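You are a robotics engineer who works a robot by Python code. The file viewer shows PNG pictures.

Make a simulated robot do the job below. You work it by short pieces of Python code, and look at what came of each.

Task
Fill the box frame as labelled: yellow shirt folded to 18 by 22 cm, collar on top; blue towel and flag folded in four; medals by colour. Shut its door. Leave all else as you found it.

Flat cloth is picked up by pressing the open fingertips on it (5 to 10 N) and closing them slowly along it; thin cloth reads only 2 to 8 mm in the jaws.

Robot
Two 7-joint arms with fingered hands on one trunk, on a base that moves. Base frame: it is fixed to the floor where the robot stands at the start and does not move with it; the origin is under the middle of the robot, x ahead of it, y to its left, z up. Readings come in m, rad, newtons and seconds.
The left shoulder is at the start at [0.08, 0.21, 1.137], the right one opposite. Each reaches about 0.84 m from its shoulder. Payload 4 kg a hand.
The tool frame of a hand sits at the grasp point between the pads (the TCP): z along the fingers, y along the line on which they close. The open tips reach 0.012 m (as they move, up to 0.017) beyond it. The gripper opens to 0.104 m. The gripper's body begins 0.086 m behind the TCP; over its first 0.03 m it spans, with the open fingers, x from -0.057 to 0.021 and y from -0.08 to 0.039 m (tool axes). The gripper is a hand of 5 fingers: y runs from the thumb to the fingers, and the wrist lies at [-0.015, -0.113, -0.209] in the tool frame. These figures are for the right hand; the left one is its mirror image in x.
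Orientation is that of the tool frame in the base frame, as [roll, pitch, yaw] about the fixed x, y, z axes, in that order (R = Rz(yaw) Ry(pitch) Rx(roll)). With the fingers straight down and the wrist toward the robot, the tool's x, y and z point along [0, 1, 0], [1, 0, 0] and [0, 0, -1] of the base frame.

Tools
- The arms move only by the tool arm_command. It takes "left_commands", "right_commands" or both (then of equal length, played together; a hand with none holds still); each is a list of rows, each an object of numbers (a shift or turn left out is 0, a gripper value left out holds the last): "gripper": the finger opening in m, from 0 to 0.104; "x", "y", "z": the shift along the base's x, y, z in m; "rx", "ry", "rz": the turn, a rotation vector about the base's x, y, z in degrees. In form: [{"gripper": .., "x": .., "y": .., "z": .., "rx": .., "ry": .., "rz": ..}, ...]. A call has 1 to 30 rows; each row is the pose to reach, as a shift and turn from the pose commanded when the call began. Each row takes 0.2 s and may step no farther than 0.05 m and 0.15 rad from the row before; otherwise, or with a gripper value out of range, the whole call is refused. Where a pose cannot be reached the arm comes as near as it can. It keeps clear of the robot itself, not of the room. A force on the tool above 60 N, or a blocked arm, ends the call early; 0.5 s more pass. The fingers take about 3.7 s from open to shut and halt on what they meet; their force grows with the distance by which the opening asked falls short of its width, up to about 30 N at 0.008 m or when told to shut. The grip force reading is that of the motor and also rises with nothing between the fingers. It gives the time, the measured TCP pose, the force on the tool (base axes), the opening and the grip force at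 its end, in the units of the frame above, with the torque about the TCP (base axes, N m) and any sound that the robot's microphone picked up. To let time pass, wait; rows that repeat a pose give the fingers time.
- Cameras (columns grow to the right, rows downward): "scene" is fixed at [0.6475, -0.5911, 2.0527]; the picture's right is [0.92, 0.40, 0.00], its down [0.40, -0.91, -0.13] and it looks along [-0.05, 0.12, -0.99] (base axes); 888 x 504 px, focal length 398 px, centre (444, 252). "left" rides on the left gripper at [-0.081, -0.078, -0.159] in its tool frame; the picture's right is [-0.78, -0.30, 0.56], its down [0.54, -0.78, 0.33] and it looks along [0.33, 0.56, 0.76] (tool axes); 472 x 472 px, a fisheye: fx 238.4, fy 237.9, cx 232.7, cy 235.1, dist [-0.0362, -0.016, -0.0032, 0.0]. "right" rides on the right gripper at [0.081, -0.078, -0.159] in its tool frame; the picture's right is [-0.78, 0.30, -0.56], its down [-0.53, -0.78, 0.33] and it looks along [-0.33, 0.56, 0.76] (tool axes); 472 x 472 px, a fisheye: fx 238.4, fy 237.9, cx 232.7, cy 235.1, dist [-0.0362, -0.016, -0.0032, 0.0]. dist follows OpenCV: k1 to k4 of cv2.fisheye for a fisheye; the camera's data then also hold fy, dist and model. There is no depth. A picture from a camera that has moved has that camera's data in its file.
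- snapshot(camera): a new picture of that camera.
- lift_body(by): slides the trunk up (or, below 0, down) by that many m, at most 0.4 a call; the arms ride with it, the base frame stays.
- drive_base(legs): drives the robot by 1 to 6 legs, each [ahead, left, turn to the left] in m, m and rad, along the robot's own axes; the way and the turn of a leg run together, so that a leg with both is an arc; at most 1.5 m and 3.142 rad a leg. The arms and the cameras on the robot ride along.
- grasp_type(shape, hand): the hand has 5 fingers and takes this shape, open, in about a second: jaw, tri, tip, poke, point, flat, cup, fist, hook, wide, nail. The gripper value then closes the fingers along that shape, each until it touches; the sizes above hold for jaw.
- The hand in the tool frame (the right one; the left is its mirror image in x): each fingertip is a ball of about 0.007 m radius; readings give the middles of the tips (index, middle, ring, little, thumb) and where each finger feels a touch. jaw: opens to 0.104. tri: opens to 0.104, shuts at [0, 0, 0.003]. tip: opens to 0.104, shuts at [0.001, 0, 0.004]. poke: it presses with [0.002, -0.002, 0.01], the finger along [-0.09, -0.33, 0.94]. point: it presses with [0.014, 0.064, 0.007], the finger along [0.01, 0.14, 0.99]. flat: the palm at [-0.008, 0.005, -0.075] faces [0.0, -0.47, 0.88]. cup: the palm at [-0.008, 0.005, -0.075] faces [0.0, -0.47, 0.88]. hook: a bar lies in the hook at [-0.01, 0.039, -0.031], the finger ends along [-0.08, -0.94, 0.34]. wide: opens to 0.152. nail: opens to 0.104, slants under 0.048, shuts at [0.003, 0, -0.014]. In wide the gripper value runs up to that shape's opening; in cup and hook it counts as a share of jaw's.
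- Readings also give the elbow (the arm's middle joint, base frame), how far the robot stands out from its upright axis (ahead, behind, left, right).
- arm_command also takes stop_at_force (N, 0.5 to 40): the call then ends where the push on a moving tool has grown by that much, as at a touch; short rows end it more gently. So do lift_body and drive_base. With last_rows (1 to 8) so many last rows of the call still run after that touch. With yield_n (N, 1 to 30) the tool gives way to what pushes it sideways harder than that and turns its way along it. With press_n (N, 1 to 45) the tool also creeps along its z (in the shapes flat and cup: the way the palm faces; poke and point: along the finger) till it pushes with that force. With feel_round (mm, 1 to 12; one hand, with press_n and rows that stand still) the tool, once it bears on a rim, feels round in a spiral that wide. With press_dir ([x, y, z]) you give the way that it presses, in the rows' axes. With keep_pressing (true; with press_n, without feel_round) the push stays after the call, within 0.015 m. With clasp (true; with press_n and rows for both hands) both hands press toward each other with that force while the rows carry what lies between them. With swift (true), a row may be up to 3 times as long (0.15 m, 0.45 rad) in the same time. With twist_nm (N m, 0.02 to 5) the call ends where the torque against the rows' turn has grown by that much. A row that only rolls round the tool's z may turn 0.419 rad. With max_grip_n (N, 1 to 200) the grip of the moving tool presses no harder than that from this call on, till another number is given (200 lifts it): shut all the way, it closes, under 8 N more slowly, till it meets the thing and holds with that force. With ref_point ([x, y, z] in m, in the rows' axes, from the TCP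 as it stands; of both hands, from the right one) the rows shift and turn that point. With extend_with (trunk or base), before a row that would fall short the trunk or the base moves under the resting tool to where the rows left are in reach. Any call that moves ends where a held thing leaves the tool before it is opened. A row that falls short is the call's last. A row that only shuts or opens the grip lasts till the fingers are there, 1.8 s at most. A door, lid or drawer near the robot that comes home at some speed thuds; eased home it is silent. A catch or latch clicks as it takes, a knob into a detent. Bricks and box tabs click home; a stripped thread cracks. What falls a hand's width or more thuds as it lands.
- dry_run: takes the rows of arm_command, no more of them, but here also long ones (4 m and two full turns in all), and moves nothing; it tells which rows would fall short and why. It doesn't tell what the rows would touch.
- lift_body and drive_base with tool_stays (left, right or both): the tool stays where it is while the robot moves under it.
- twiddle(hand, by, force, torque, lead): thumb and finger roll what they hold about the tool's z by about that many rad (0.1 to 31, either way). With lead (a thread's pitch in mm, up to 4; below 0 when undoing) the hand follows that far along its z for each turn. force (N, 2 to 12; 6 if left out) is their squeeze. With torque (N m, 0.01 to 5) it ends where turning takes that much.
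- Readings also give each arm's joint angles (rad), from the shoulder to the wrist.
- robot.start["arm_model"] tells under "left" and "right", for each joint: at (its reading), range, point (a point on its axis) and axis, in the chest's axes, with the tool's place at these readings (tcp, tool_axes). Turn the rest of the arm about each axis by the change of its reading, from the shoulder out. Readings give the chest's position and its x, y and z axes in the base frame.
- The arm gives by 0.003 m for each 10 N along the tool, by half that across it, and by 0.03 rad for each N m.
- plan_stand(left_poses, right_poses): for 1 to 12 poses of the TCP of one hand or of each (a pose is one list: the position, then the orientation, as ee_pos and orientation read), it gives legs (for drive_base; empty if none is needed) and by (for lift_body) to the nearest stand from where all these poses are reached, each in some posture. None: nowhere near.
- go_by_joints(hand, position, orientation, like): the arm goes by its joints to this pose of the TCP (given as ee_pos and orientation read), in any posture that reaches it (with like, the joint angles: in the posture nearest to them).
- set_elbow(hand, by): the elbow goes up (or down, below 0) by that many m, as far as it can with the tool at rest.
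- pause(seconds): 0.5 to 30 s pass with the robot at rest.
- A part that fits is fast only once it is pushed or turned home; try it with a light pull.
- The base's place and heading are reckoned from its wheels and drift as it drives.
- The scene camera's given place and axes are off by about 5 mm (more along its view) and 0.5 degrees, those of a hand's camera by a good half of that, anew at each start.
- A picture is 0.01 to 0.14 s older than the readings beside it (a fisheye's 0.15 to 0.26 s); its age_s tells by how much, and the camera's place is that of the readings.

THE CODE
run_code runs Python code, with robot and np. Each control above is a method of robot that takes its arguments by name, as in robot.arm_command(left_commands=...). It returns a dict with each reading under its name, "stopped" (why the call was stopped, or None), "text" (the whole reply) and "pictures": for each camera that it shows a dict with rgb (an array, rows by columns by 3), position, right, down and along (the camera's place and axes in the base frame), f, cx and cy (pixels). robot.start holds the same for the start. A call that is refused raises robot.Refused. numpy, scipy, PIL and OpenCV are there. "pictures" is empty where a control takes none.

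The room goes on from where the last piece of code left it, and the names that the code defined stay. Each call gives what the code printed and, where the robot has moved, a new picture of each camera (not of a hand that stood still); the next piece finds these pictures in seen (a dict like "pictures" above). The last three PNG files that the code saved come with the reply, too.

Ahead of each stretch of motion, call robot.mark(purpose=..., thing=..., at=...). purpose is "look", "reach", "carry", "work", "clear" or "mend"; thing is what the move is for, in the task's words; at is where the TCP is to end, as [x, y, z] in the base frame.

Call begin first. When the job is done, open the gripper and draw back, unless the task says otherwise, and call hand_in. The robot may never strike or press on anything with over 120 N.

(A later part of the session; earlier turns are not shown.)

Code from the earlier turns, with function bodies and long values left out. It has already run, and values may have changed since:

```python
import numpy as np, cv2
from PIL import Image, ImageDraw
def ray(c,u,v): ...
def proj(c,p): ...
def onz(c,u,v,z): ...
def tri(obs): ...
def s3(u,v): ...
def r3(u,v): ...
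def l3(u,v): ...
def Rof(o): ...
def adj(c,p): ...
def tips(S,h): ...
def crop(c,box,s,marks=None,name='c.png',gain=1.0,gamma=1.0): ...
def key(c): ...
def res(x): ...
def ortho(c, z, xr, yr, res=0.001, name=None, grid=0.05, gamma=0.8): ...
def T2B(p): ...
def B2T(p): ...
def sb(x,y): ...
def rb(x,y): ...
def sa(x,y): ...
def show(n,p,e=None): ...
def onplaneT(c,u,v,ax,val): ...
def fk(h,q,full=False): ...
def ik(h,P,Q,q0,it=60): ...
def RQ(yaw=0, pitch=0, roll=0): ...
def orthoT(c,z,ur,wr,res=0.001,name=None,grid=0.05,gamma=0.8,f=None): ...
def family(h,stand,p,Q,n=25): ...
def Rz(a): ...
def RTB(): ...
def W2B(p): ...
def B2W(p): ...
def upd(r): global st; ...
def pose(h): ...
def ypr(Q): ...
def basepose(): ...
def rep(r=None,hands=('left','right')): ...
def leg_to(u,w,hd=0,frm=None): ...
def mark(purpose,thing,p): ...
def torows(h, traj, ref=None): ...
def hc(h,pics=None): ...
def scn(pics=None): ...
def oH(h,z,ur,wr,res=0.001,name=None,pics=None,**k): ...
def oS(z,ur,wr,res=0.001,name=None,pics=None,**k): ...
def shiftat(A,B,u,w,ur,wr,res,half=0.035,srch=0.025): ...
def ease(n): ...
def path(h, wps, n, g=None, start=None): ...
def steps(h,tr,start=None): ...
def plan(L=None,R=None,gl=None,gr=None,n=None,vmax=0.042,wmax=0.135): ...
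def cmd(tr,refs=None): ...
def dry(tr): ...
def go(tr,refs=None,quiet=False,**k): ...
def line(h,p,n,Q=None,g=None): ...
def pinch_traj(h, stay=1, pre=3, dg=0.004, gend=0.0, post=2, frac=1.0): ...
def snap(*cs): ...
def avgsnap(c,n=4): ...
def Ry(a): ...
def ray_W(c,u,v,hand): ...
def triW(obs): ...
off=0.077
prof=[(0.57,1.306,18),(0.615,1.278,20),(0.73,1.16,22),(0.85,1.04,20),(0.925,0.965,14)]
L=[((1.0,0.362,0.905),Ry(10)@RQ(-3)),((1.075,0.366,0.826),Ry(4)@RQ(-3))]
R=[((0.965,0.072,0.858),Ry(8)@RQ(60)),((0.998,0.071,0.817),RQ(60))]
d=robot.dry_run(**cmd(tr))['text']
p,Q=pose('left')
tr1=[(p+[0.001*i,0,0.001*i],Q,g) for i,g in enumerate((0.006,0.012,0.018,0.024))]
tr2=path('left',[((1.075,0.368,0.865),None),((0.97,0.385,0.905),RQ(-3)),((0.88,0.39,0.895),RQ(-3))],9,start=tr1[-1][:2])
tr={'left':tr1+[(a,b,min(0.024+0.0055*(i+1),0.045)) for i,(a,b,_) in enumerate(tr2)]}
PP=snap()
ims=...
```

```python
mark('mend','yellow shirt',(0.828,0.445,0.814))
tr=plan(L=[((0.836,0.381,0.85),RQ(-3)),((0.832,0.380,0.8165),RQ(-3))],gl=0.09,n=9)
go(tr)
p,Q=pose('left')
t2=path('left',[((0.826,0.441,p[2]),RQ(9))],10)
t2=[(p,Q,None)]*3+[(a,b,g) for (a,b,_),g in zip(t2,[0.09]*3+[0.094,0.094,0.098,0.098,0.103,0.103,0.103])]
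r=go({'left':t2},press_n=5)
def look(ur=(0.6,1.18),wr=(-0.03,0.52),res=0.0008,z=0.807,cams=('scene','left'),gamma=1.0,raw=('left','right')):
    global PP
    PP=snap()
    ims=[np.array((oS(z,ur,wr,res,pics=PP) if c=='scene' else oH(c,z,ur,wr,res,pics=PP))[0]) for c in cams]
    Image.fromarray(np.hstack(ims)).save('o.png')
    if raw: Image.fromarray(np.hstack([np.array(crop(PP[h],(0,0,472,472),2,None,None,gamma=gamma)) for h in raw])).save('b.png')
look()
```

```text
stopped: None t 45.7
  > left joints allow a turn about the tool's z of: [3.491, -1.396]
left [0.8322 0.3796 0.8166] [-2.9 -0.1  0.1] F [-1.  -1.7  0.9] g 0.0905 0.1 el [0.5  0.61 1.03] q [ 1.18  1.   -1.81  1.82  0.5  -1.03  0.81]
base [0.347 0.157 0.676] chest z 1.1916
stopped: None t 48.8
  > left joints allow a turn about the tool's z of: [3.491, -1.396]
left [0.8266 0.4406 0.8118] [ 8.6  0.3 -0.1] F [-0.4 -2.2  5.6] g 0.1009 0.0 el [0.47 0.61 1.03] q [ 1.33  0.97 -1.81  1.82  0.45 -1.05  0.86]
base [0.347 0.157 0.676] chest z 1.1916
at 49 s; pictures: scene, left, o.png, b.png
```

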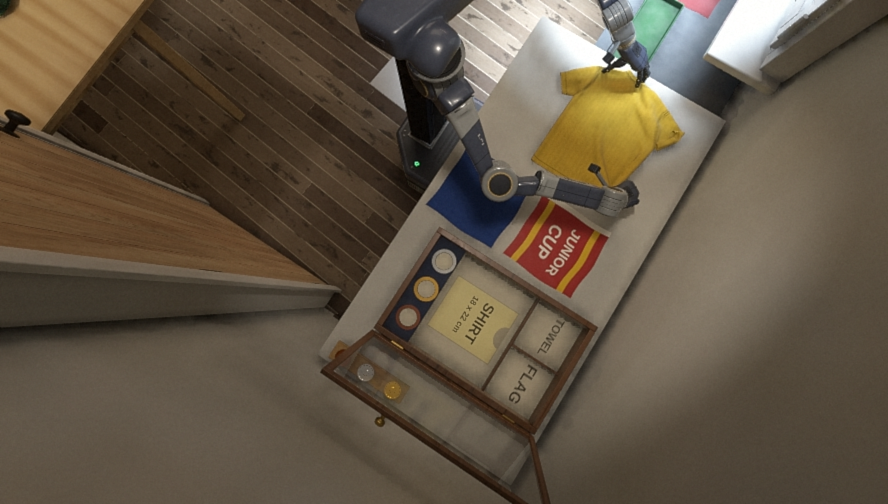

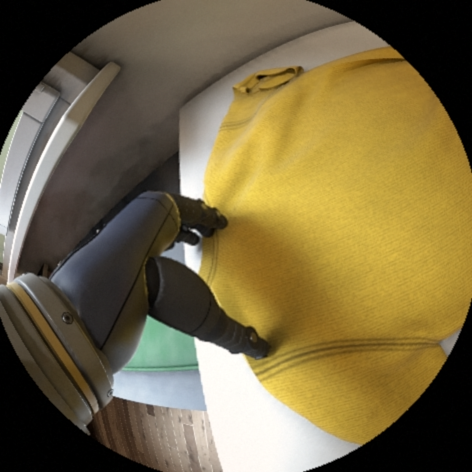

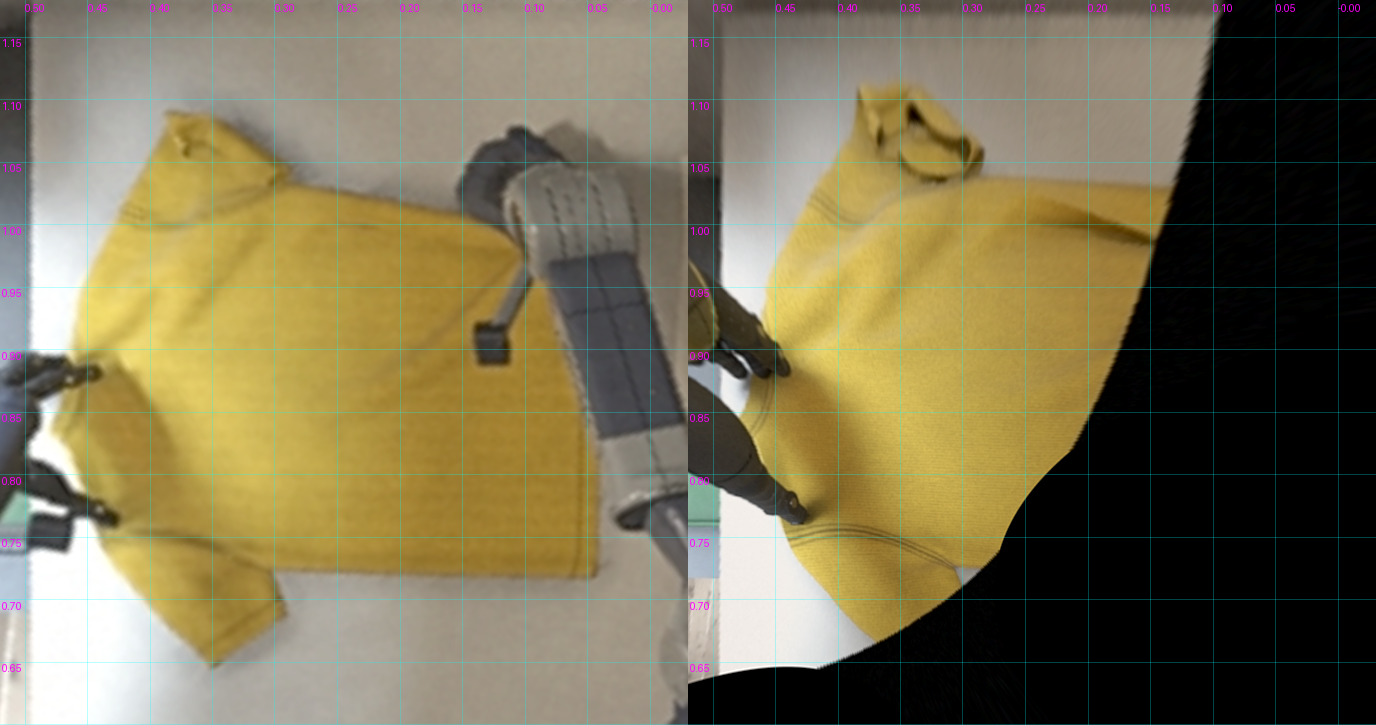

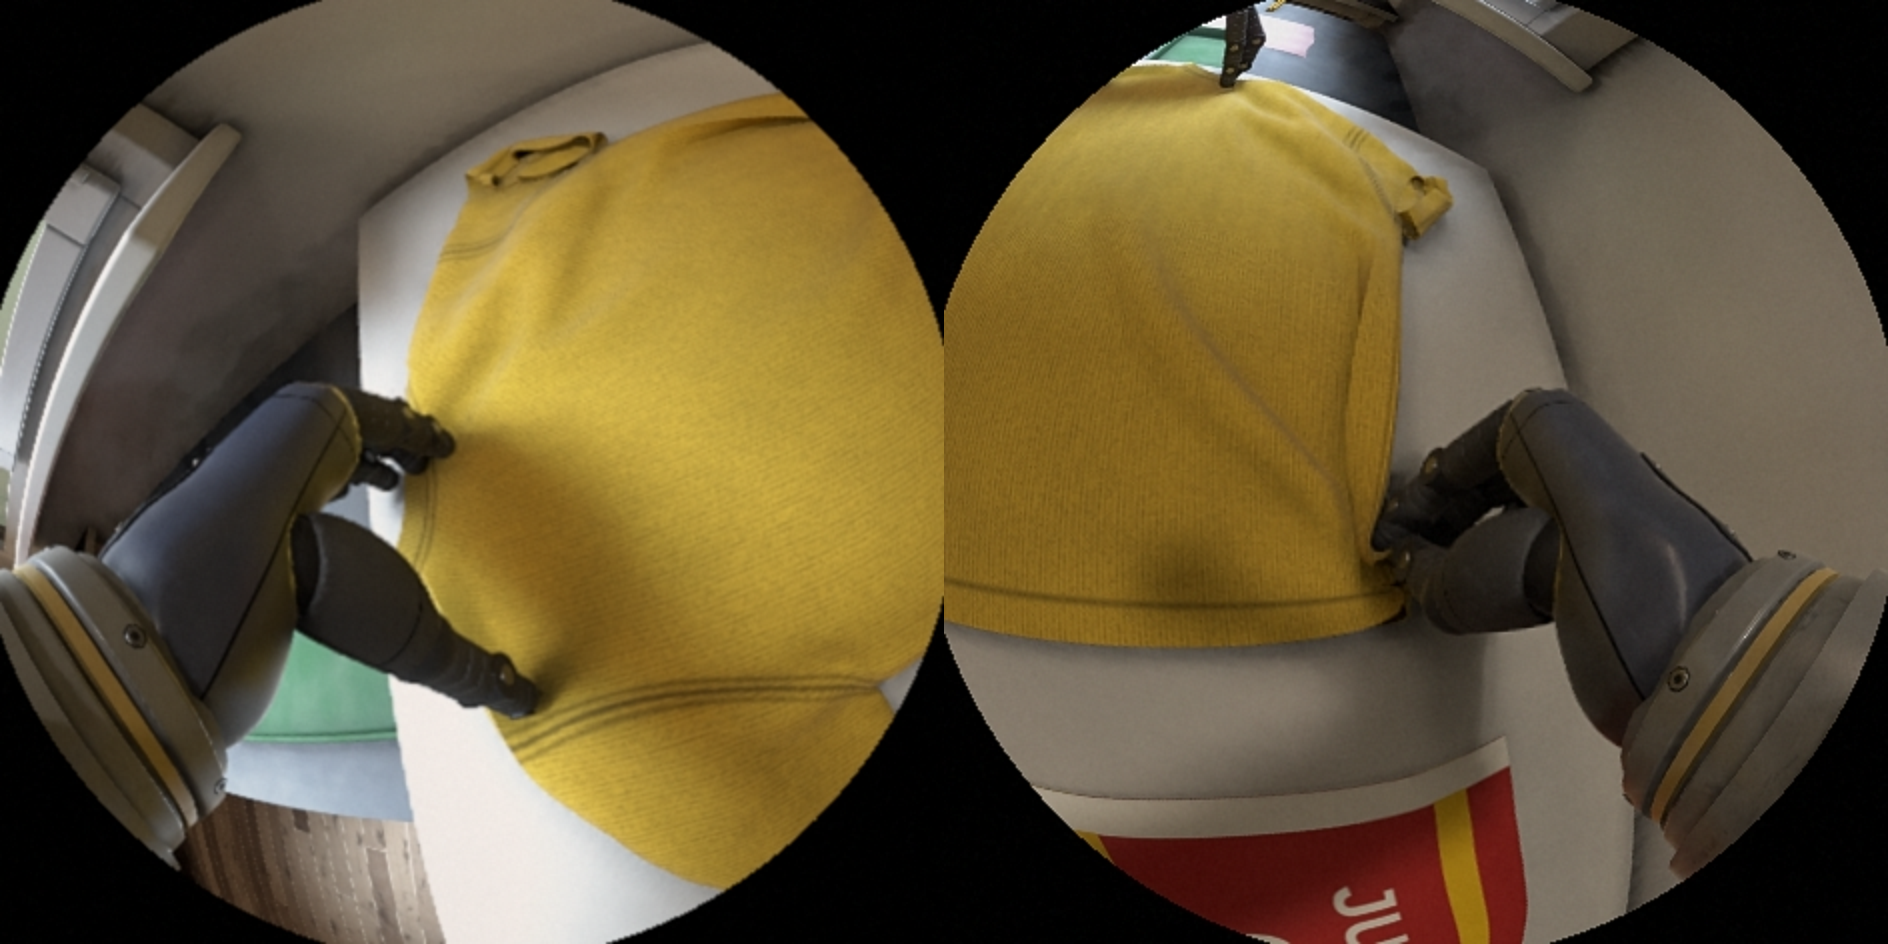

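```python
mark('reach','yellow shirt',(0.99,0.41,0.875))
p,Q=pose('left')
tr=plan(L=[(p+[0.003,0,0.03],None),((0.90,0.43,0.878),RQ(-5)),((0.985,0.41,0.875),RQ(-20))],gl=0.05,n=9)
go(tr)
look(ur=(0.75,1.18),wr=(0.2,0.52),res=0.0005)
```

```text
stopped: None t 51.1
  > left joints allow a turn about the tool's z of: [1.047, -2.269]
left [0.9847 0.4098 0.8732] [-19.6  -0.5   0. ] F [ 0.5 -1.6  0.8] g 0.0447 0.0 el [0.61 0.59 1.09] q [ 0.8   1.24 -1.48  1.18  1.22 -0.88  0.03]
base [0.347 0.157 0.676] chest z 1.1915
at 51 s; pictures: scene, left, o.png, b.png
```

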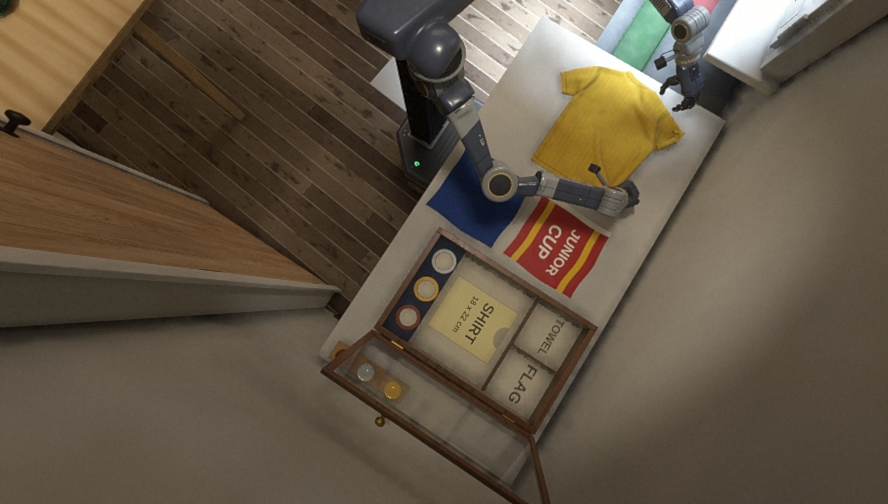

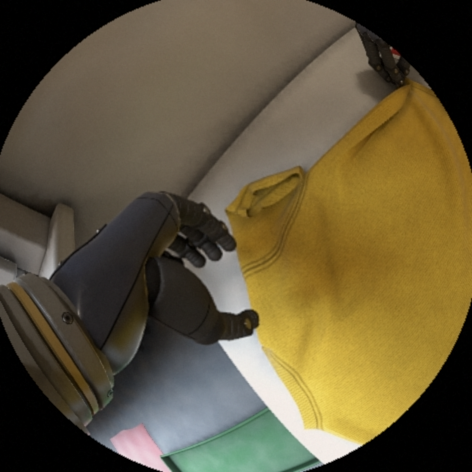

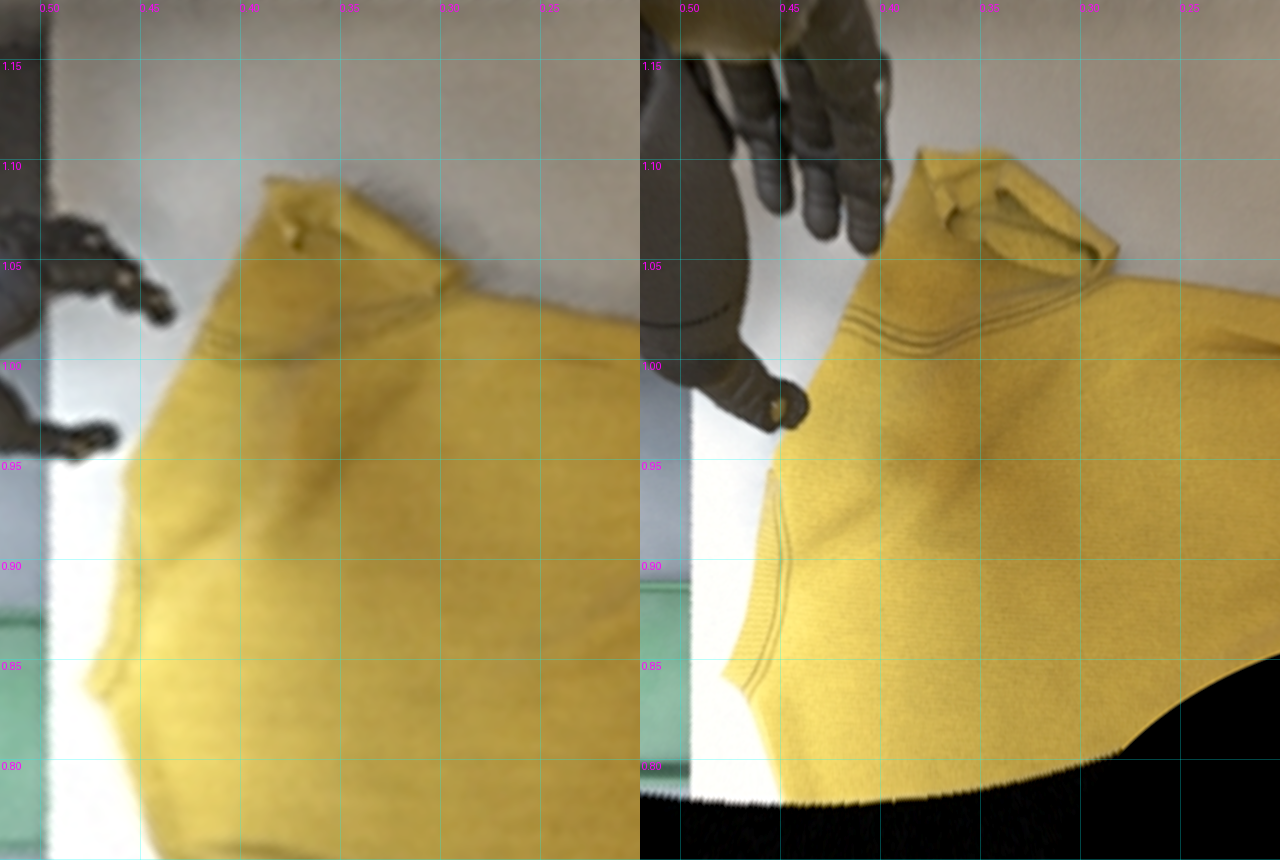

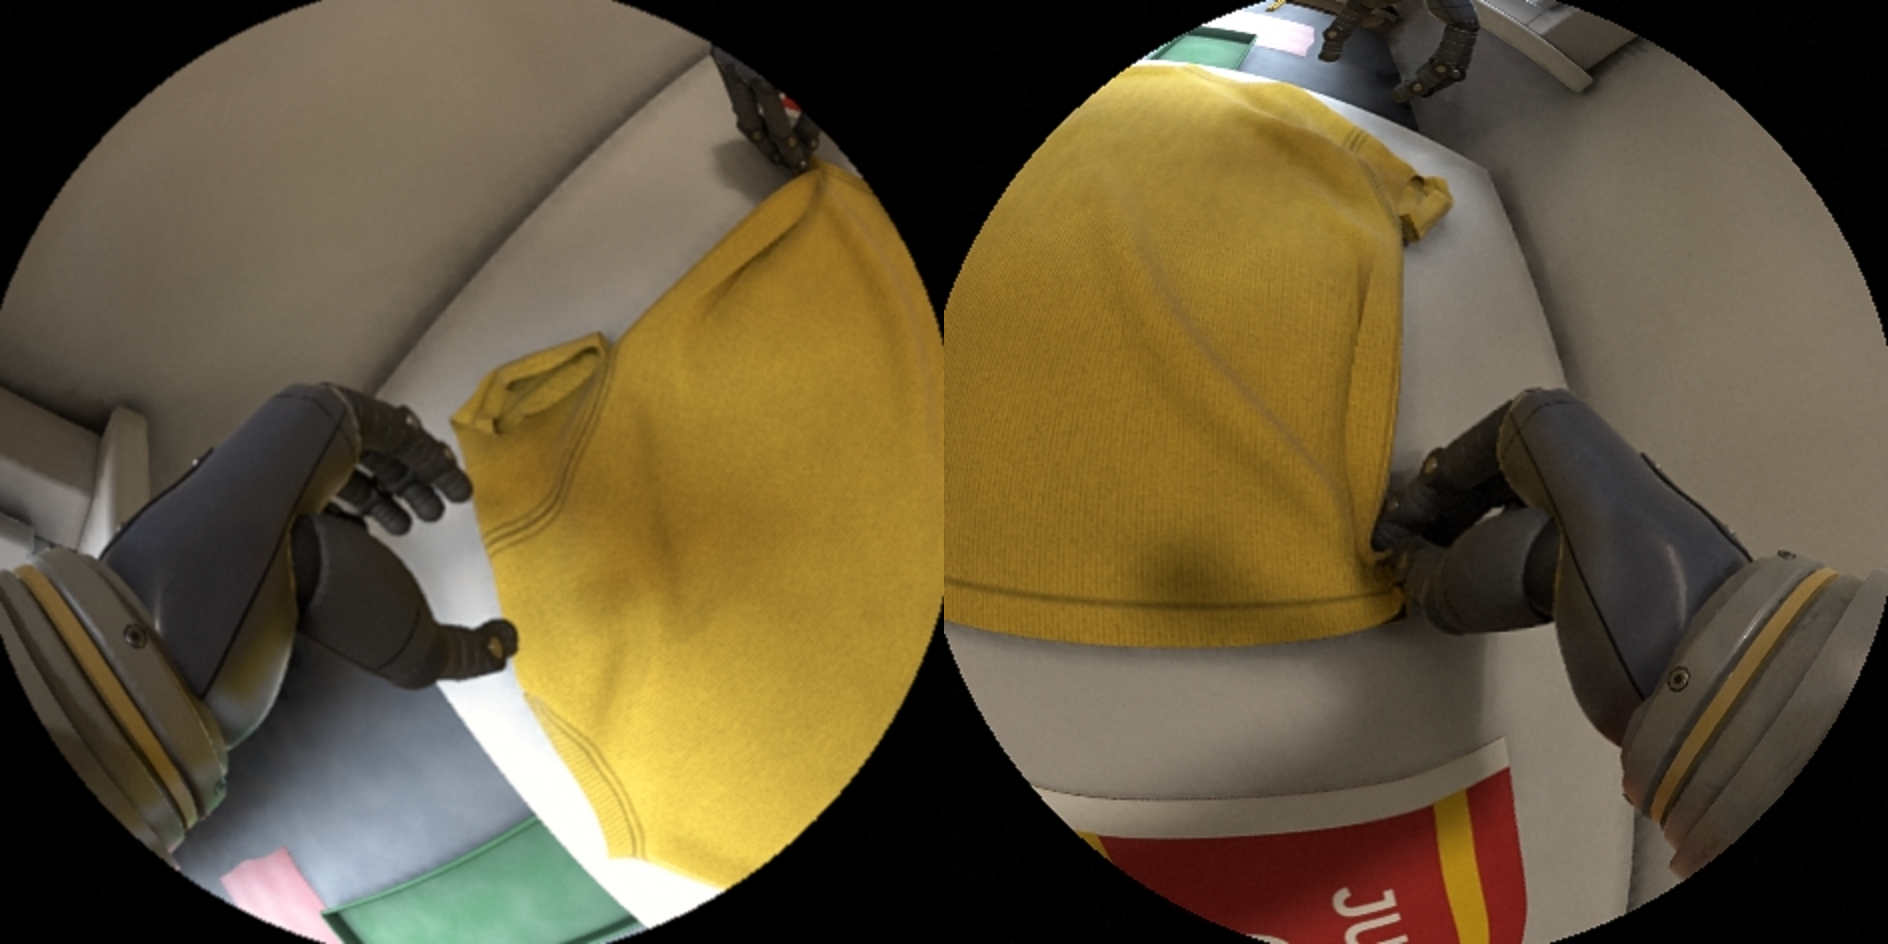

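```python
mark('reach','yellow shirt',(1.076,0.364,0.815))
tr=plan(L=[((1.068,0.369,0.858),RQ(-16)),((1.075,0.364,0.8145),RQ(-15))],gl=0.046,n=8)
d=robot.dry_run(**cmd(tr))['text'];print(d.split('\nleft fingertips')[0])
if d.startswith('every'):
    go(tr)
    Pa=snap('left')
    mark('work','yellow shirt',(1.072,0.365,0.814))
    go({'left':pinch_traj('left',0,pre=1,dg=0.005)},press_n=3)
    PP=snap('left','right')
    Image.fromarray(np.hstack([np.array(crop(q['left'],(150,170,350,370),4,None,None,gamma=0.7)) for q in (Pa,PP)])).save('a.png')
```

```text
every row is in reach
stopped: None t 53.8
  > left joints allow a turn about the tool's z of: [0.349, -1.222]
left [1.075  0.3643 0.8145] [-15.3   0.2   0.1] F [-0.4  0.4  1.9] g 0.0468 0.0 el [0.68 0.48 1.08] q [ 0.36  1.21 -1.38  0.56  1.28 -0.71 -0.1 ]
base [0.347 0.157 0.676] chest z 1.1915
stopped: None t 60.1
  > left joints allow a turn about the tool's z of: [0.349, -1.222]
left [1.0747 0.365  0.8132] [-15.2   0.3   0.1] F [-0.8 -0.4  4. ] g 0.0018 30.0 el [0.68 0.48 1.08] q [ 0.36  1.2  -1.38  0.56  1.27 -0.71 -0.1 ]
base [0.347 0.157 0.676] chest z 1.1915
at 60 s; pictures: scene, left, a.png
```

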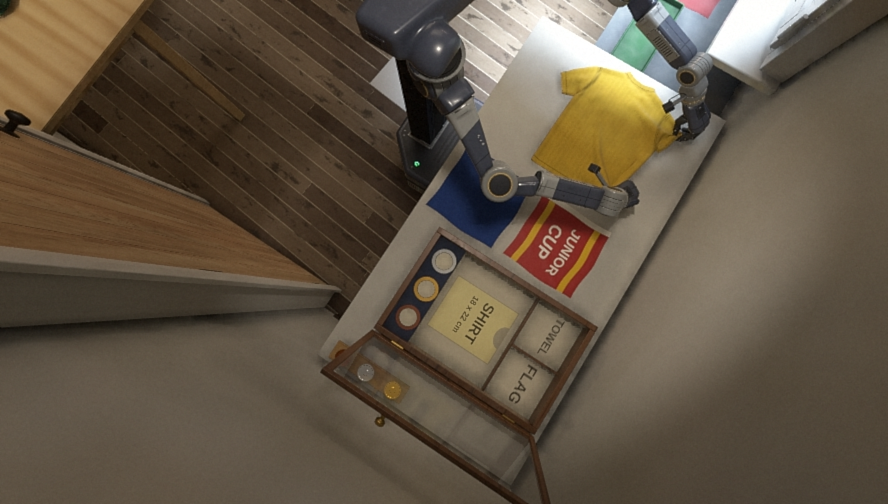

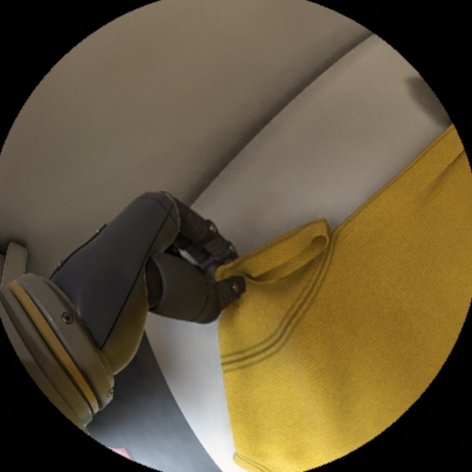

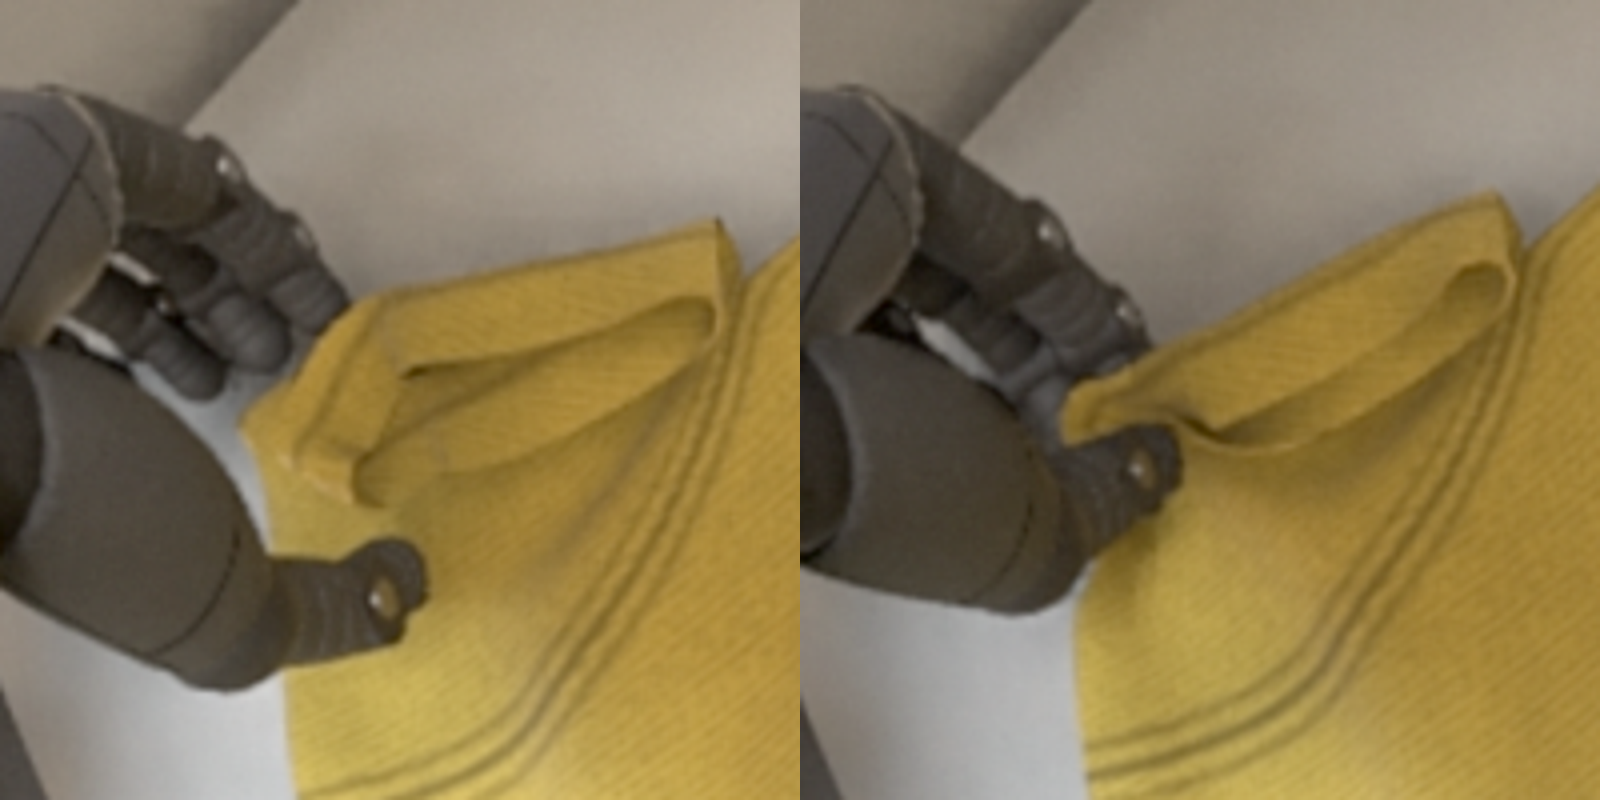

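```python
mark('work','yellow shirt',(0.912,0.372,0.828))
L=[((1.052,0.367,0.868),RQ(-13)),((0.992,0.371,0.897),RQ(-8)),((0.94,0.373,0.868),RQ(-4)),((0.912,0.373,0.83),RQ(-2))]
R=[((0.993,0.072,0.838),RQ(60)),((0.972,0.075,0.852),RQ(60)),((0.951,0.078,0.84),RQ(60)),((0.94,0.08,0.824),RQ(60))]
tr=plan(L=L,R=R,vmax=0.022)
print(len(tr['left']))
go(tr)
look(ur=(0.6,1.1),cams=('scene','left'),res=0.0007)
```

```text
16
stopped: None t 63.8
  > left joints allow a turn about the tool's z of: [2.269, -2.618]
  > right joints allow a turn about the tool's z of: [2.793, -0.873]
left [0.912  0.3724 0.8292] [-2.2 -0.2 -0.2] F [-0.3 -1.7  2.2] g 0.0 30.1 el [0.57 0.59 1.06] q [ 0.92  1.11 -1.66  1.55  0.66 -0.98  0.79]
right [0.9396 0.0794 0.824 ] [59.7 -0.1 -0. ] F [ 1.5 -0.5  0.4] g 0.0 30.2 el [ 0.64 -0.2   1.04] q [ 0.52  1.06 -1.35  1.1   1.38 -0.96 -0.62]
base [0.347 0.157 0.676] chest z 1.1923
at 64 s; pictures: scene, right, left, o.png, b.png
```

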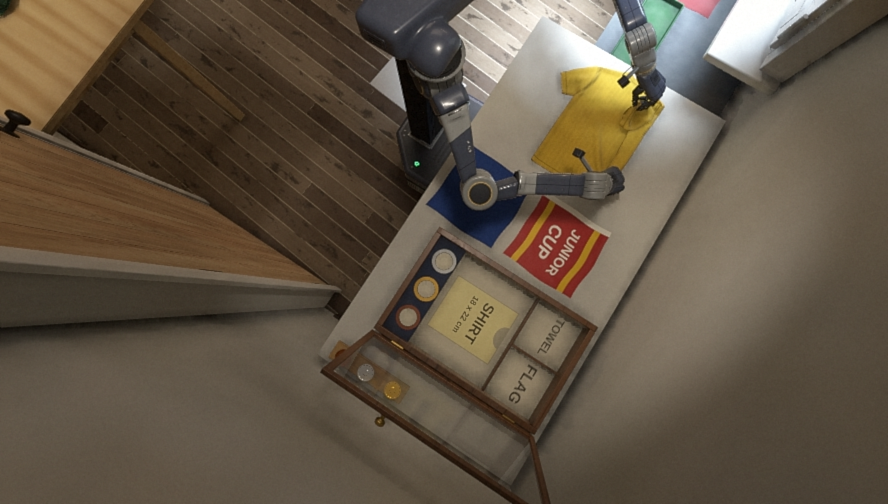

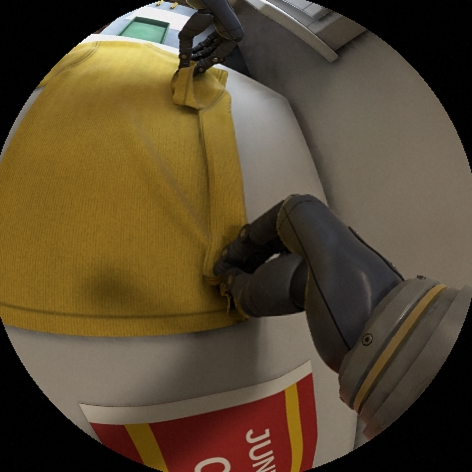

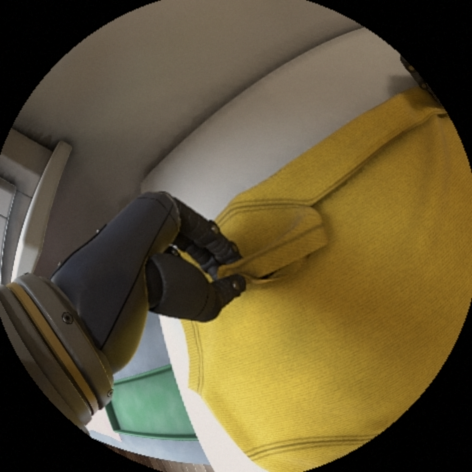

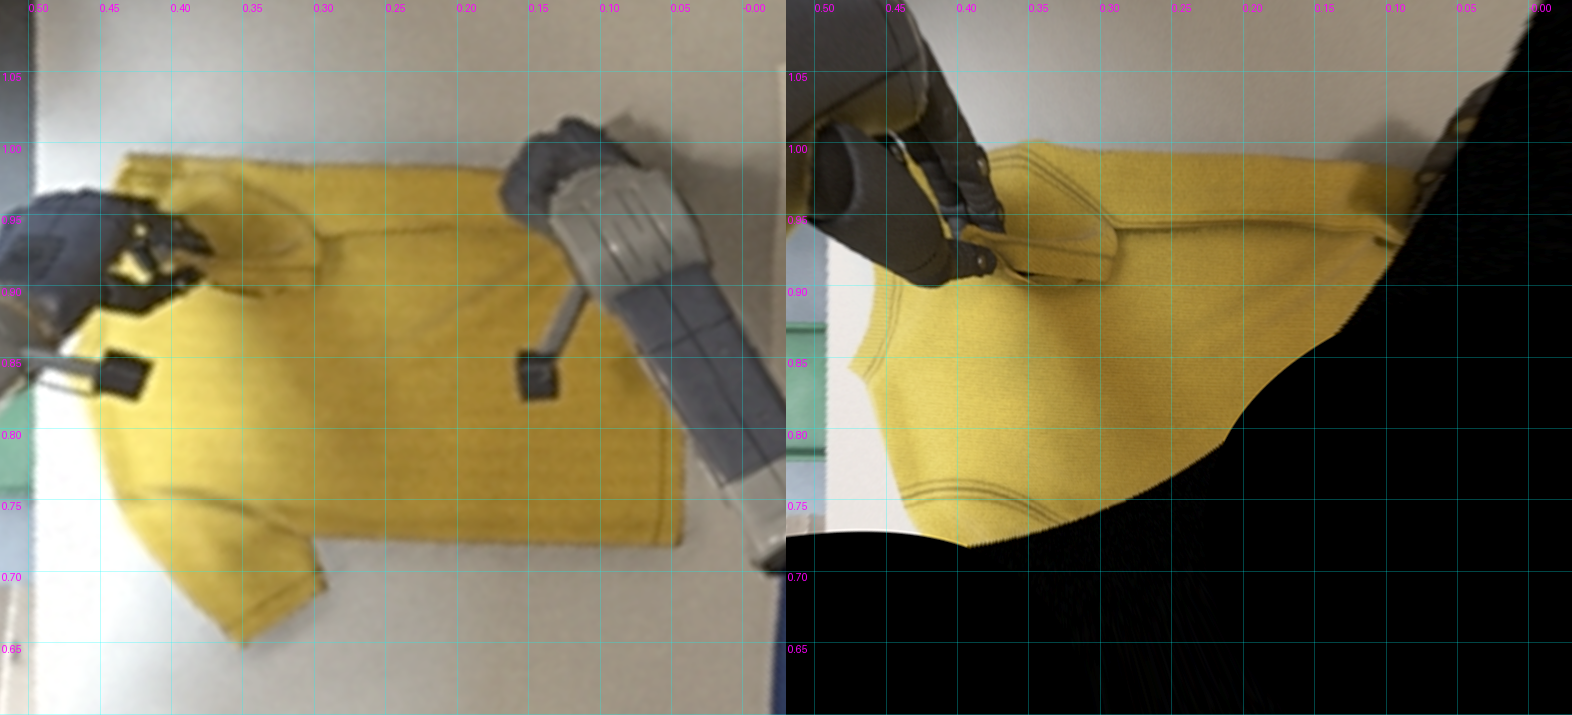

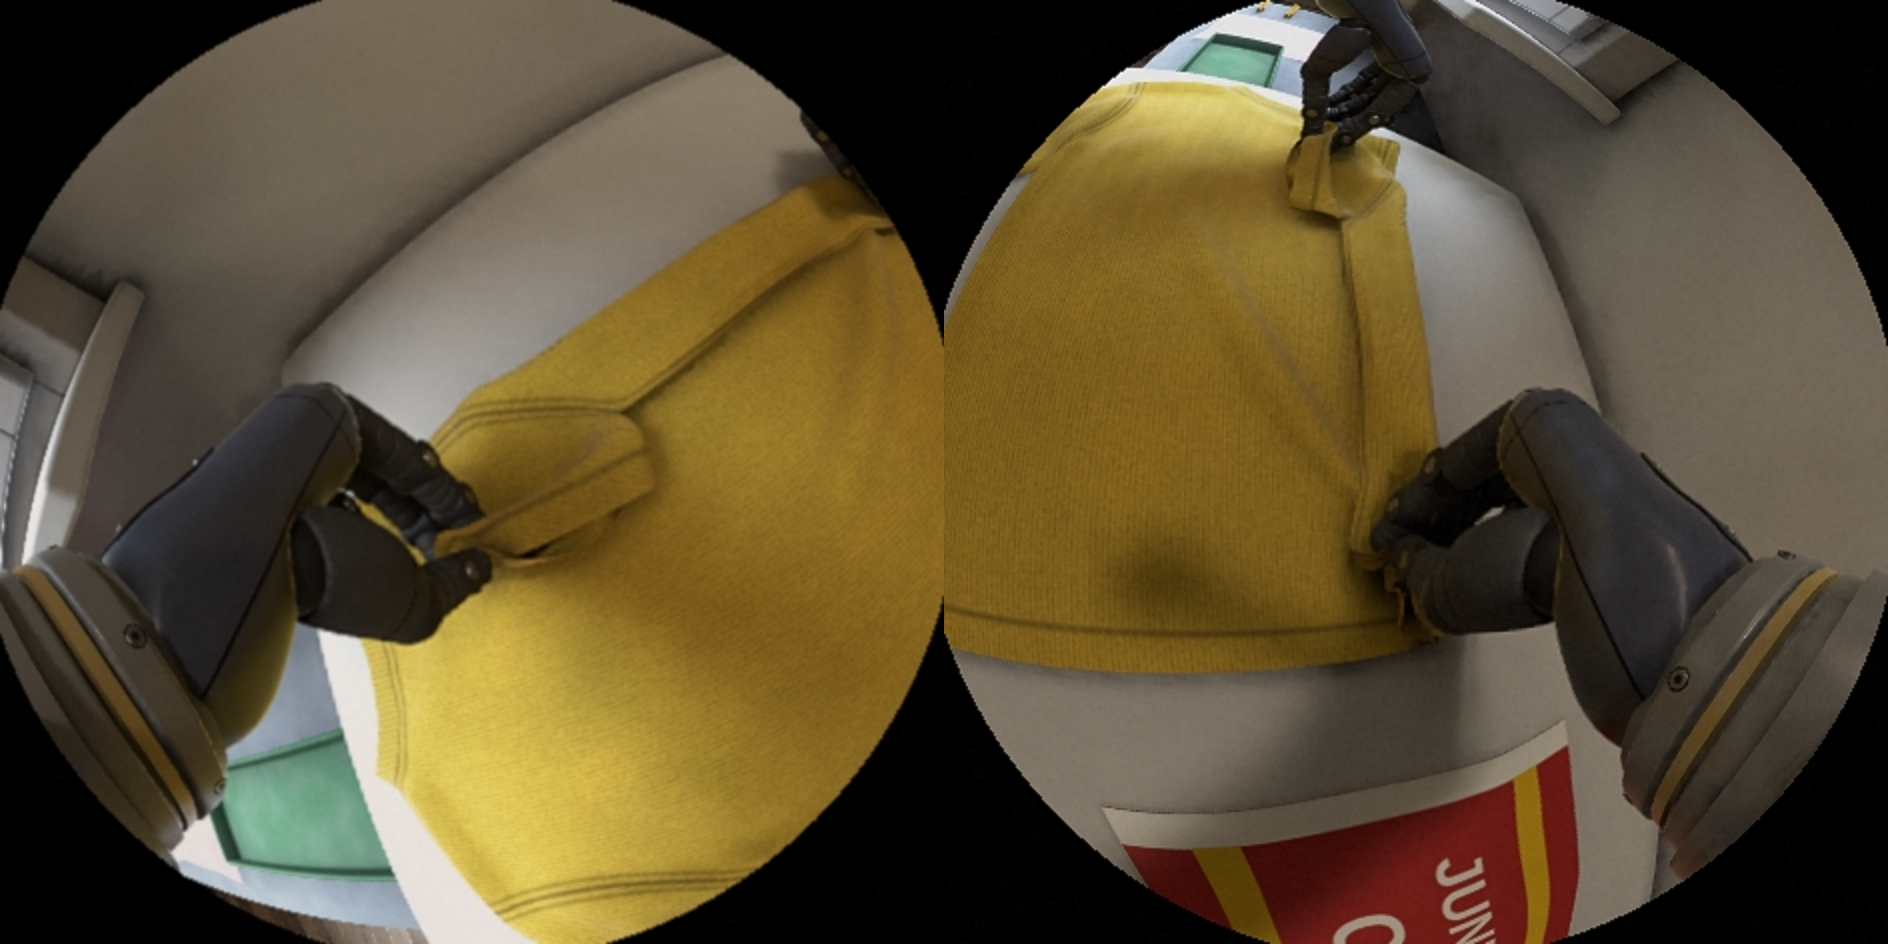

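```python
def release(h,start,gs=(0.006,0.012,0.018),d=(0,0,0.001)):
    p,Q=start
    return [(p+np.array(d)*(i+1),Q,g) for i,g in enumerate(gs)]
def withg(tr,g0,g1,rate=0.0055):
    out=[]
    for i,(a,b,_) in enumerate(tr):
        out.append((a,b,float(g0+np.clip(g1-g0,-rate*(i+1),rate*(i+1)))))
    return out
tl=path('left',[((0.891,0.373,0.821),RQ(-2))],4);trr=path('right',[((0.924,0.08,0.819),RQ(60))],4)
tl+=release('left',tl[-1][:2],d=(-0.002,0,0.001));trr+=release('right',trr[-1][:2],d=(-0.002,-0.001,0.001))
tl+=withg(path('left',[((0.878,0.373,0.865),RQ(-6)),((0.78,0.37,0.9),RQ(-25)),((0.69,0.36,0.875),RQ(-40))],11,start=tl[-1][:2]),0.018,0.034)
trr+=withg(path('right',[((0.912,0.075,0.865),RQ(62)),((0.82,0.07,0.9),RQ(72)),((0.74,0.065,0.875),RQ(80))],11,start=trr[-1][:2]),0.018,0.03)
tr={'left':tl,'right':trr};print(steps('left',tl),steps('right',trr))
d=robot.dry_run(**cmd(tr))['text'];print(d.split('\nleft fingertips')[0])
if d.startswith('every'):
    mark('work','yellow shirt',(0.891,0.373,0.821))
    go({h:t[:7] for h,t in tr.items()},quiet=True)
    mark('reach','yellow shirt',(0.69,0.36,0.875))
    go({h:t[7:] for h,t in tr.items()})
    look(ur=(0.6,1.05),cams=('scene','left','right'),res=0.0008)
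```

```text
(np.float64(0.03318740947846335), 0.09097626823801243) (np.float64(0.031921923096781275), 0.047694957202568715)
every row is in reach
stopped: None t 69.1
  > left joints allow a turn about the tool's z of: [3.665, -2.793]
  > right joints allow a turn about the tool's z of: [1.92, -2.967]
left [0.6896 0.36   0.8752] [-40.2   0.2   0. ] F [ 0.7 -1.3  0.6] g 0.0328 0.0 el [0.4  0.66 1.12] q [ 1.59  1.3  -1.99  2.23  1.06 -0.78  0.04]
right [0.7394 0.0652 0.8753] [80.   0.1  0. ] F [ 1.4 -2.6 -1.3] g 0.0281 0.1 el [ 0.54 -0.28  1.03] q [ 1.02  0.99 -1.58  1.88  1.37 -1.18 -0.62]
base [0.347 0.157 0.676] chest z 1.1914
at 69 s; pictures: scene, right, left, b.png
```

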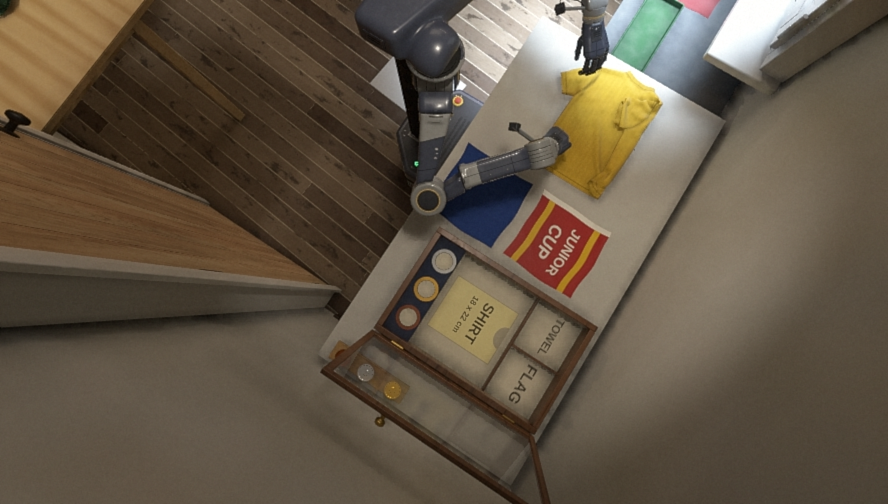

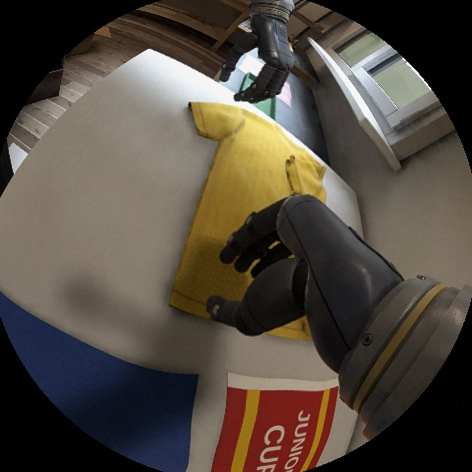

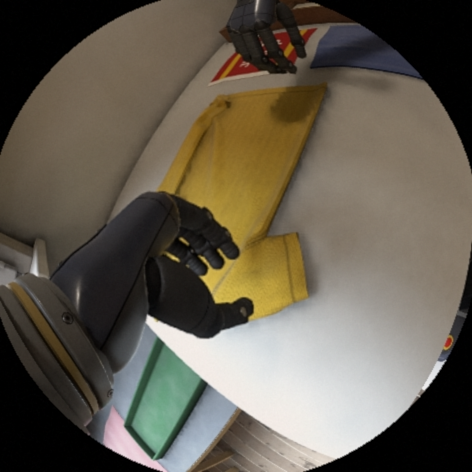

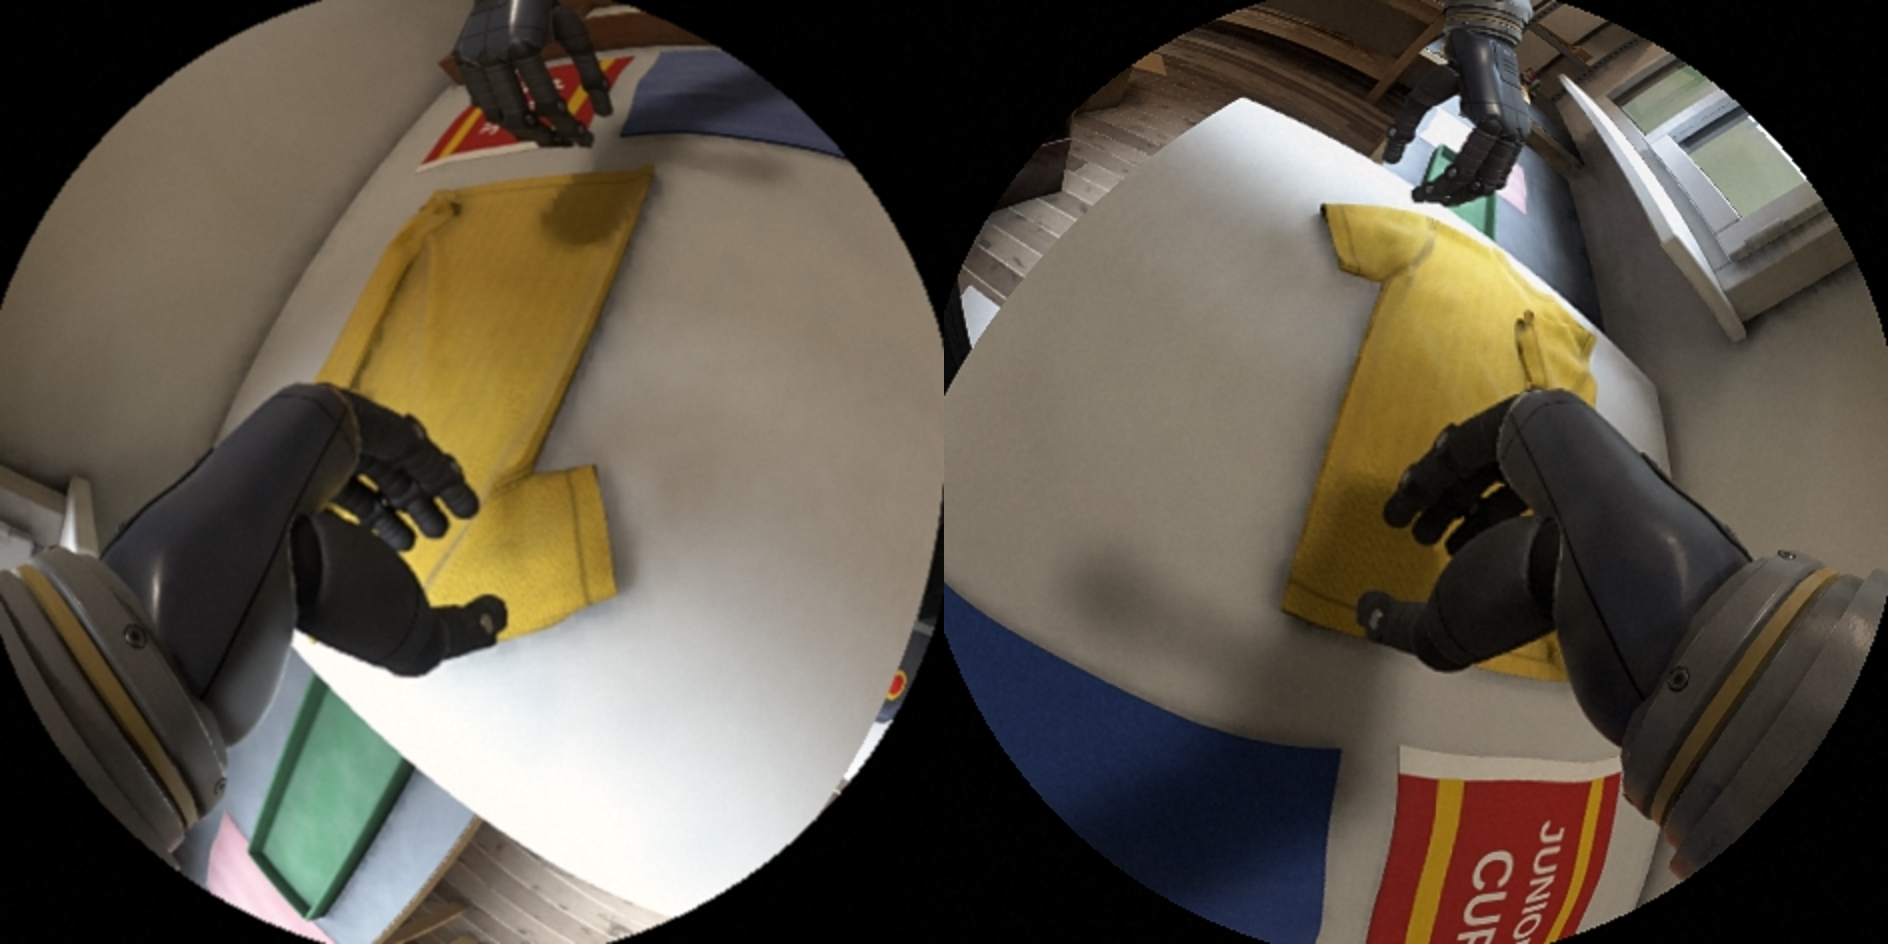

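```python
look(ur=(0.6,1.05),cams=('scene','left'),res=0.0006,raw=None)
oH('right',0.805,(0.6,1.05),(-0.1,0.52),0.0006,'a.png',pics=PP);
```

```text
at 69 s; pictures: o.png, a.png
```

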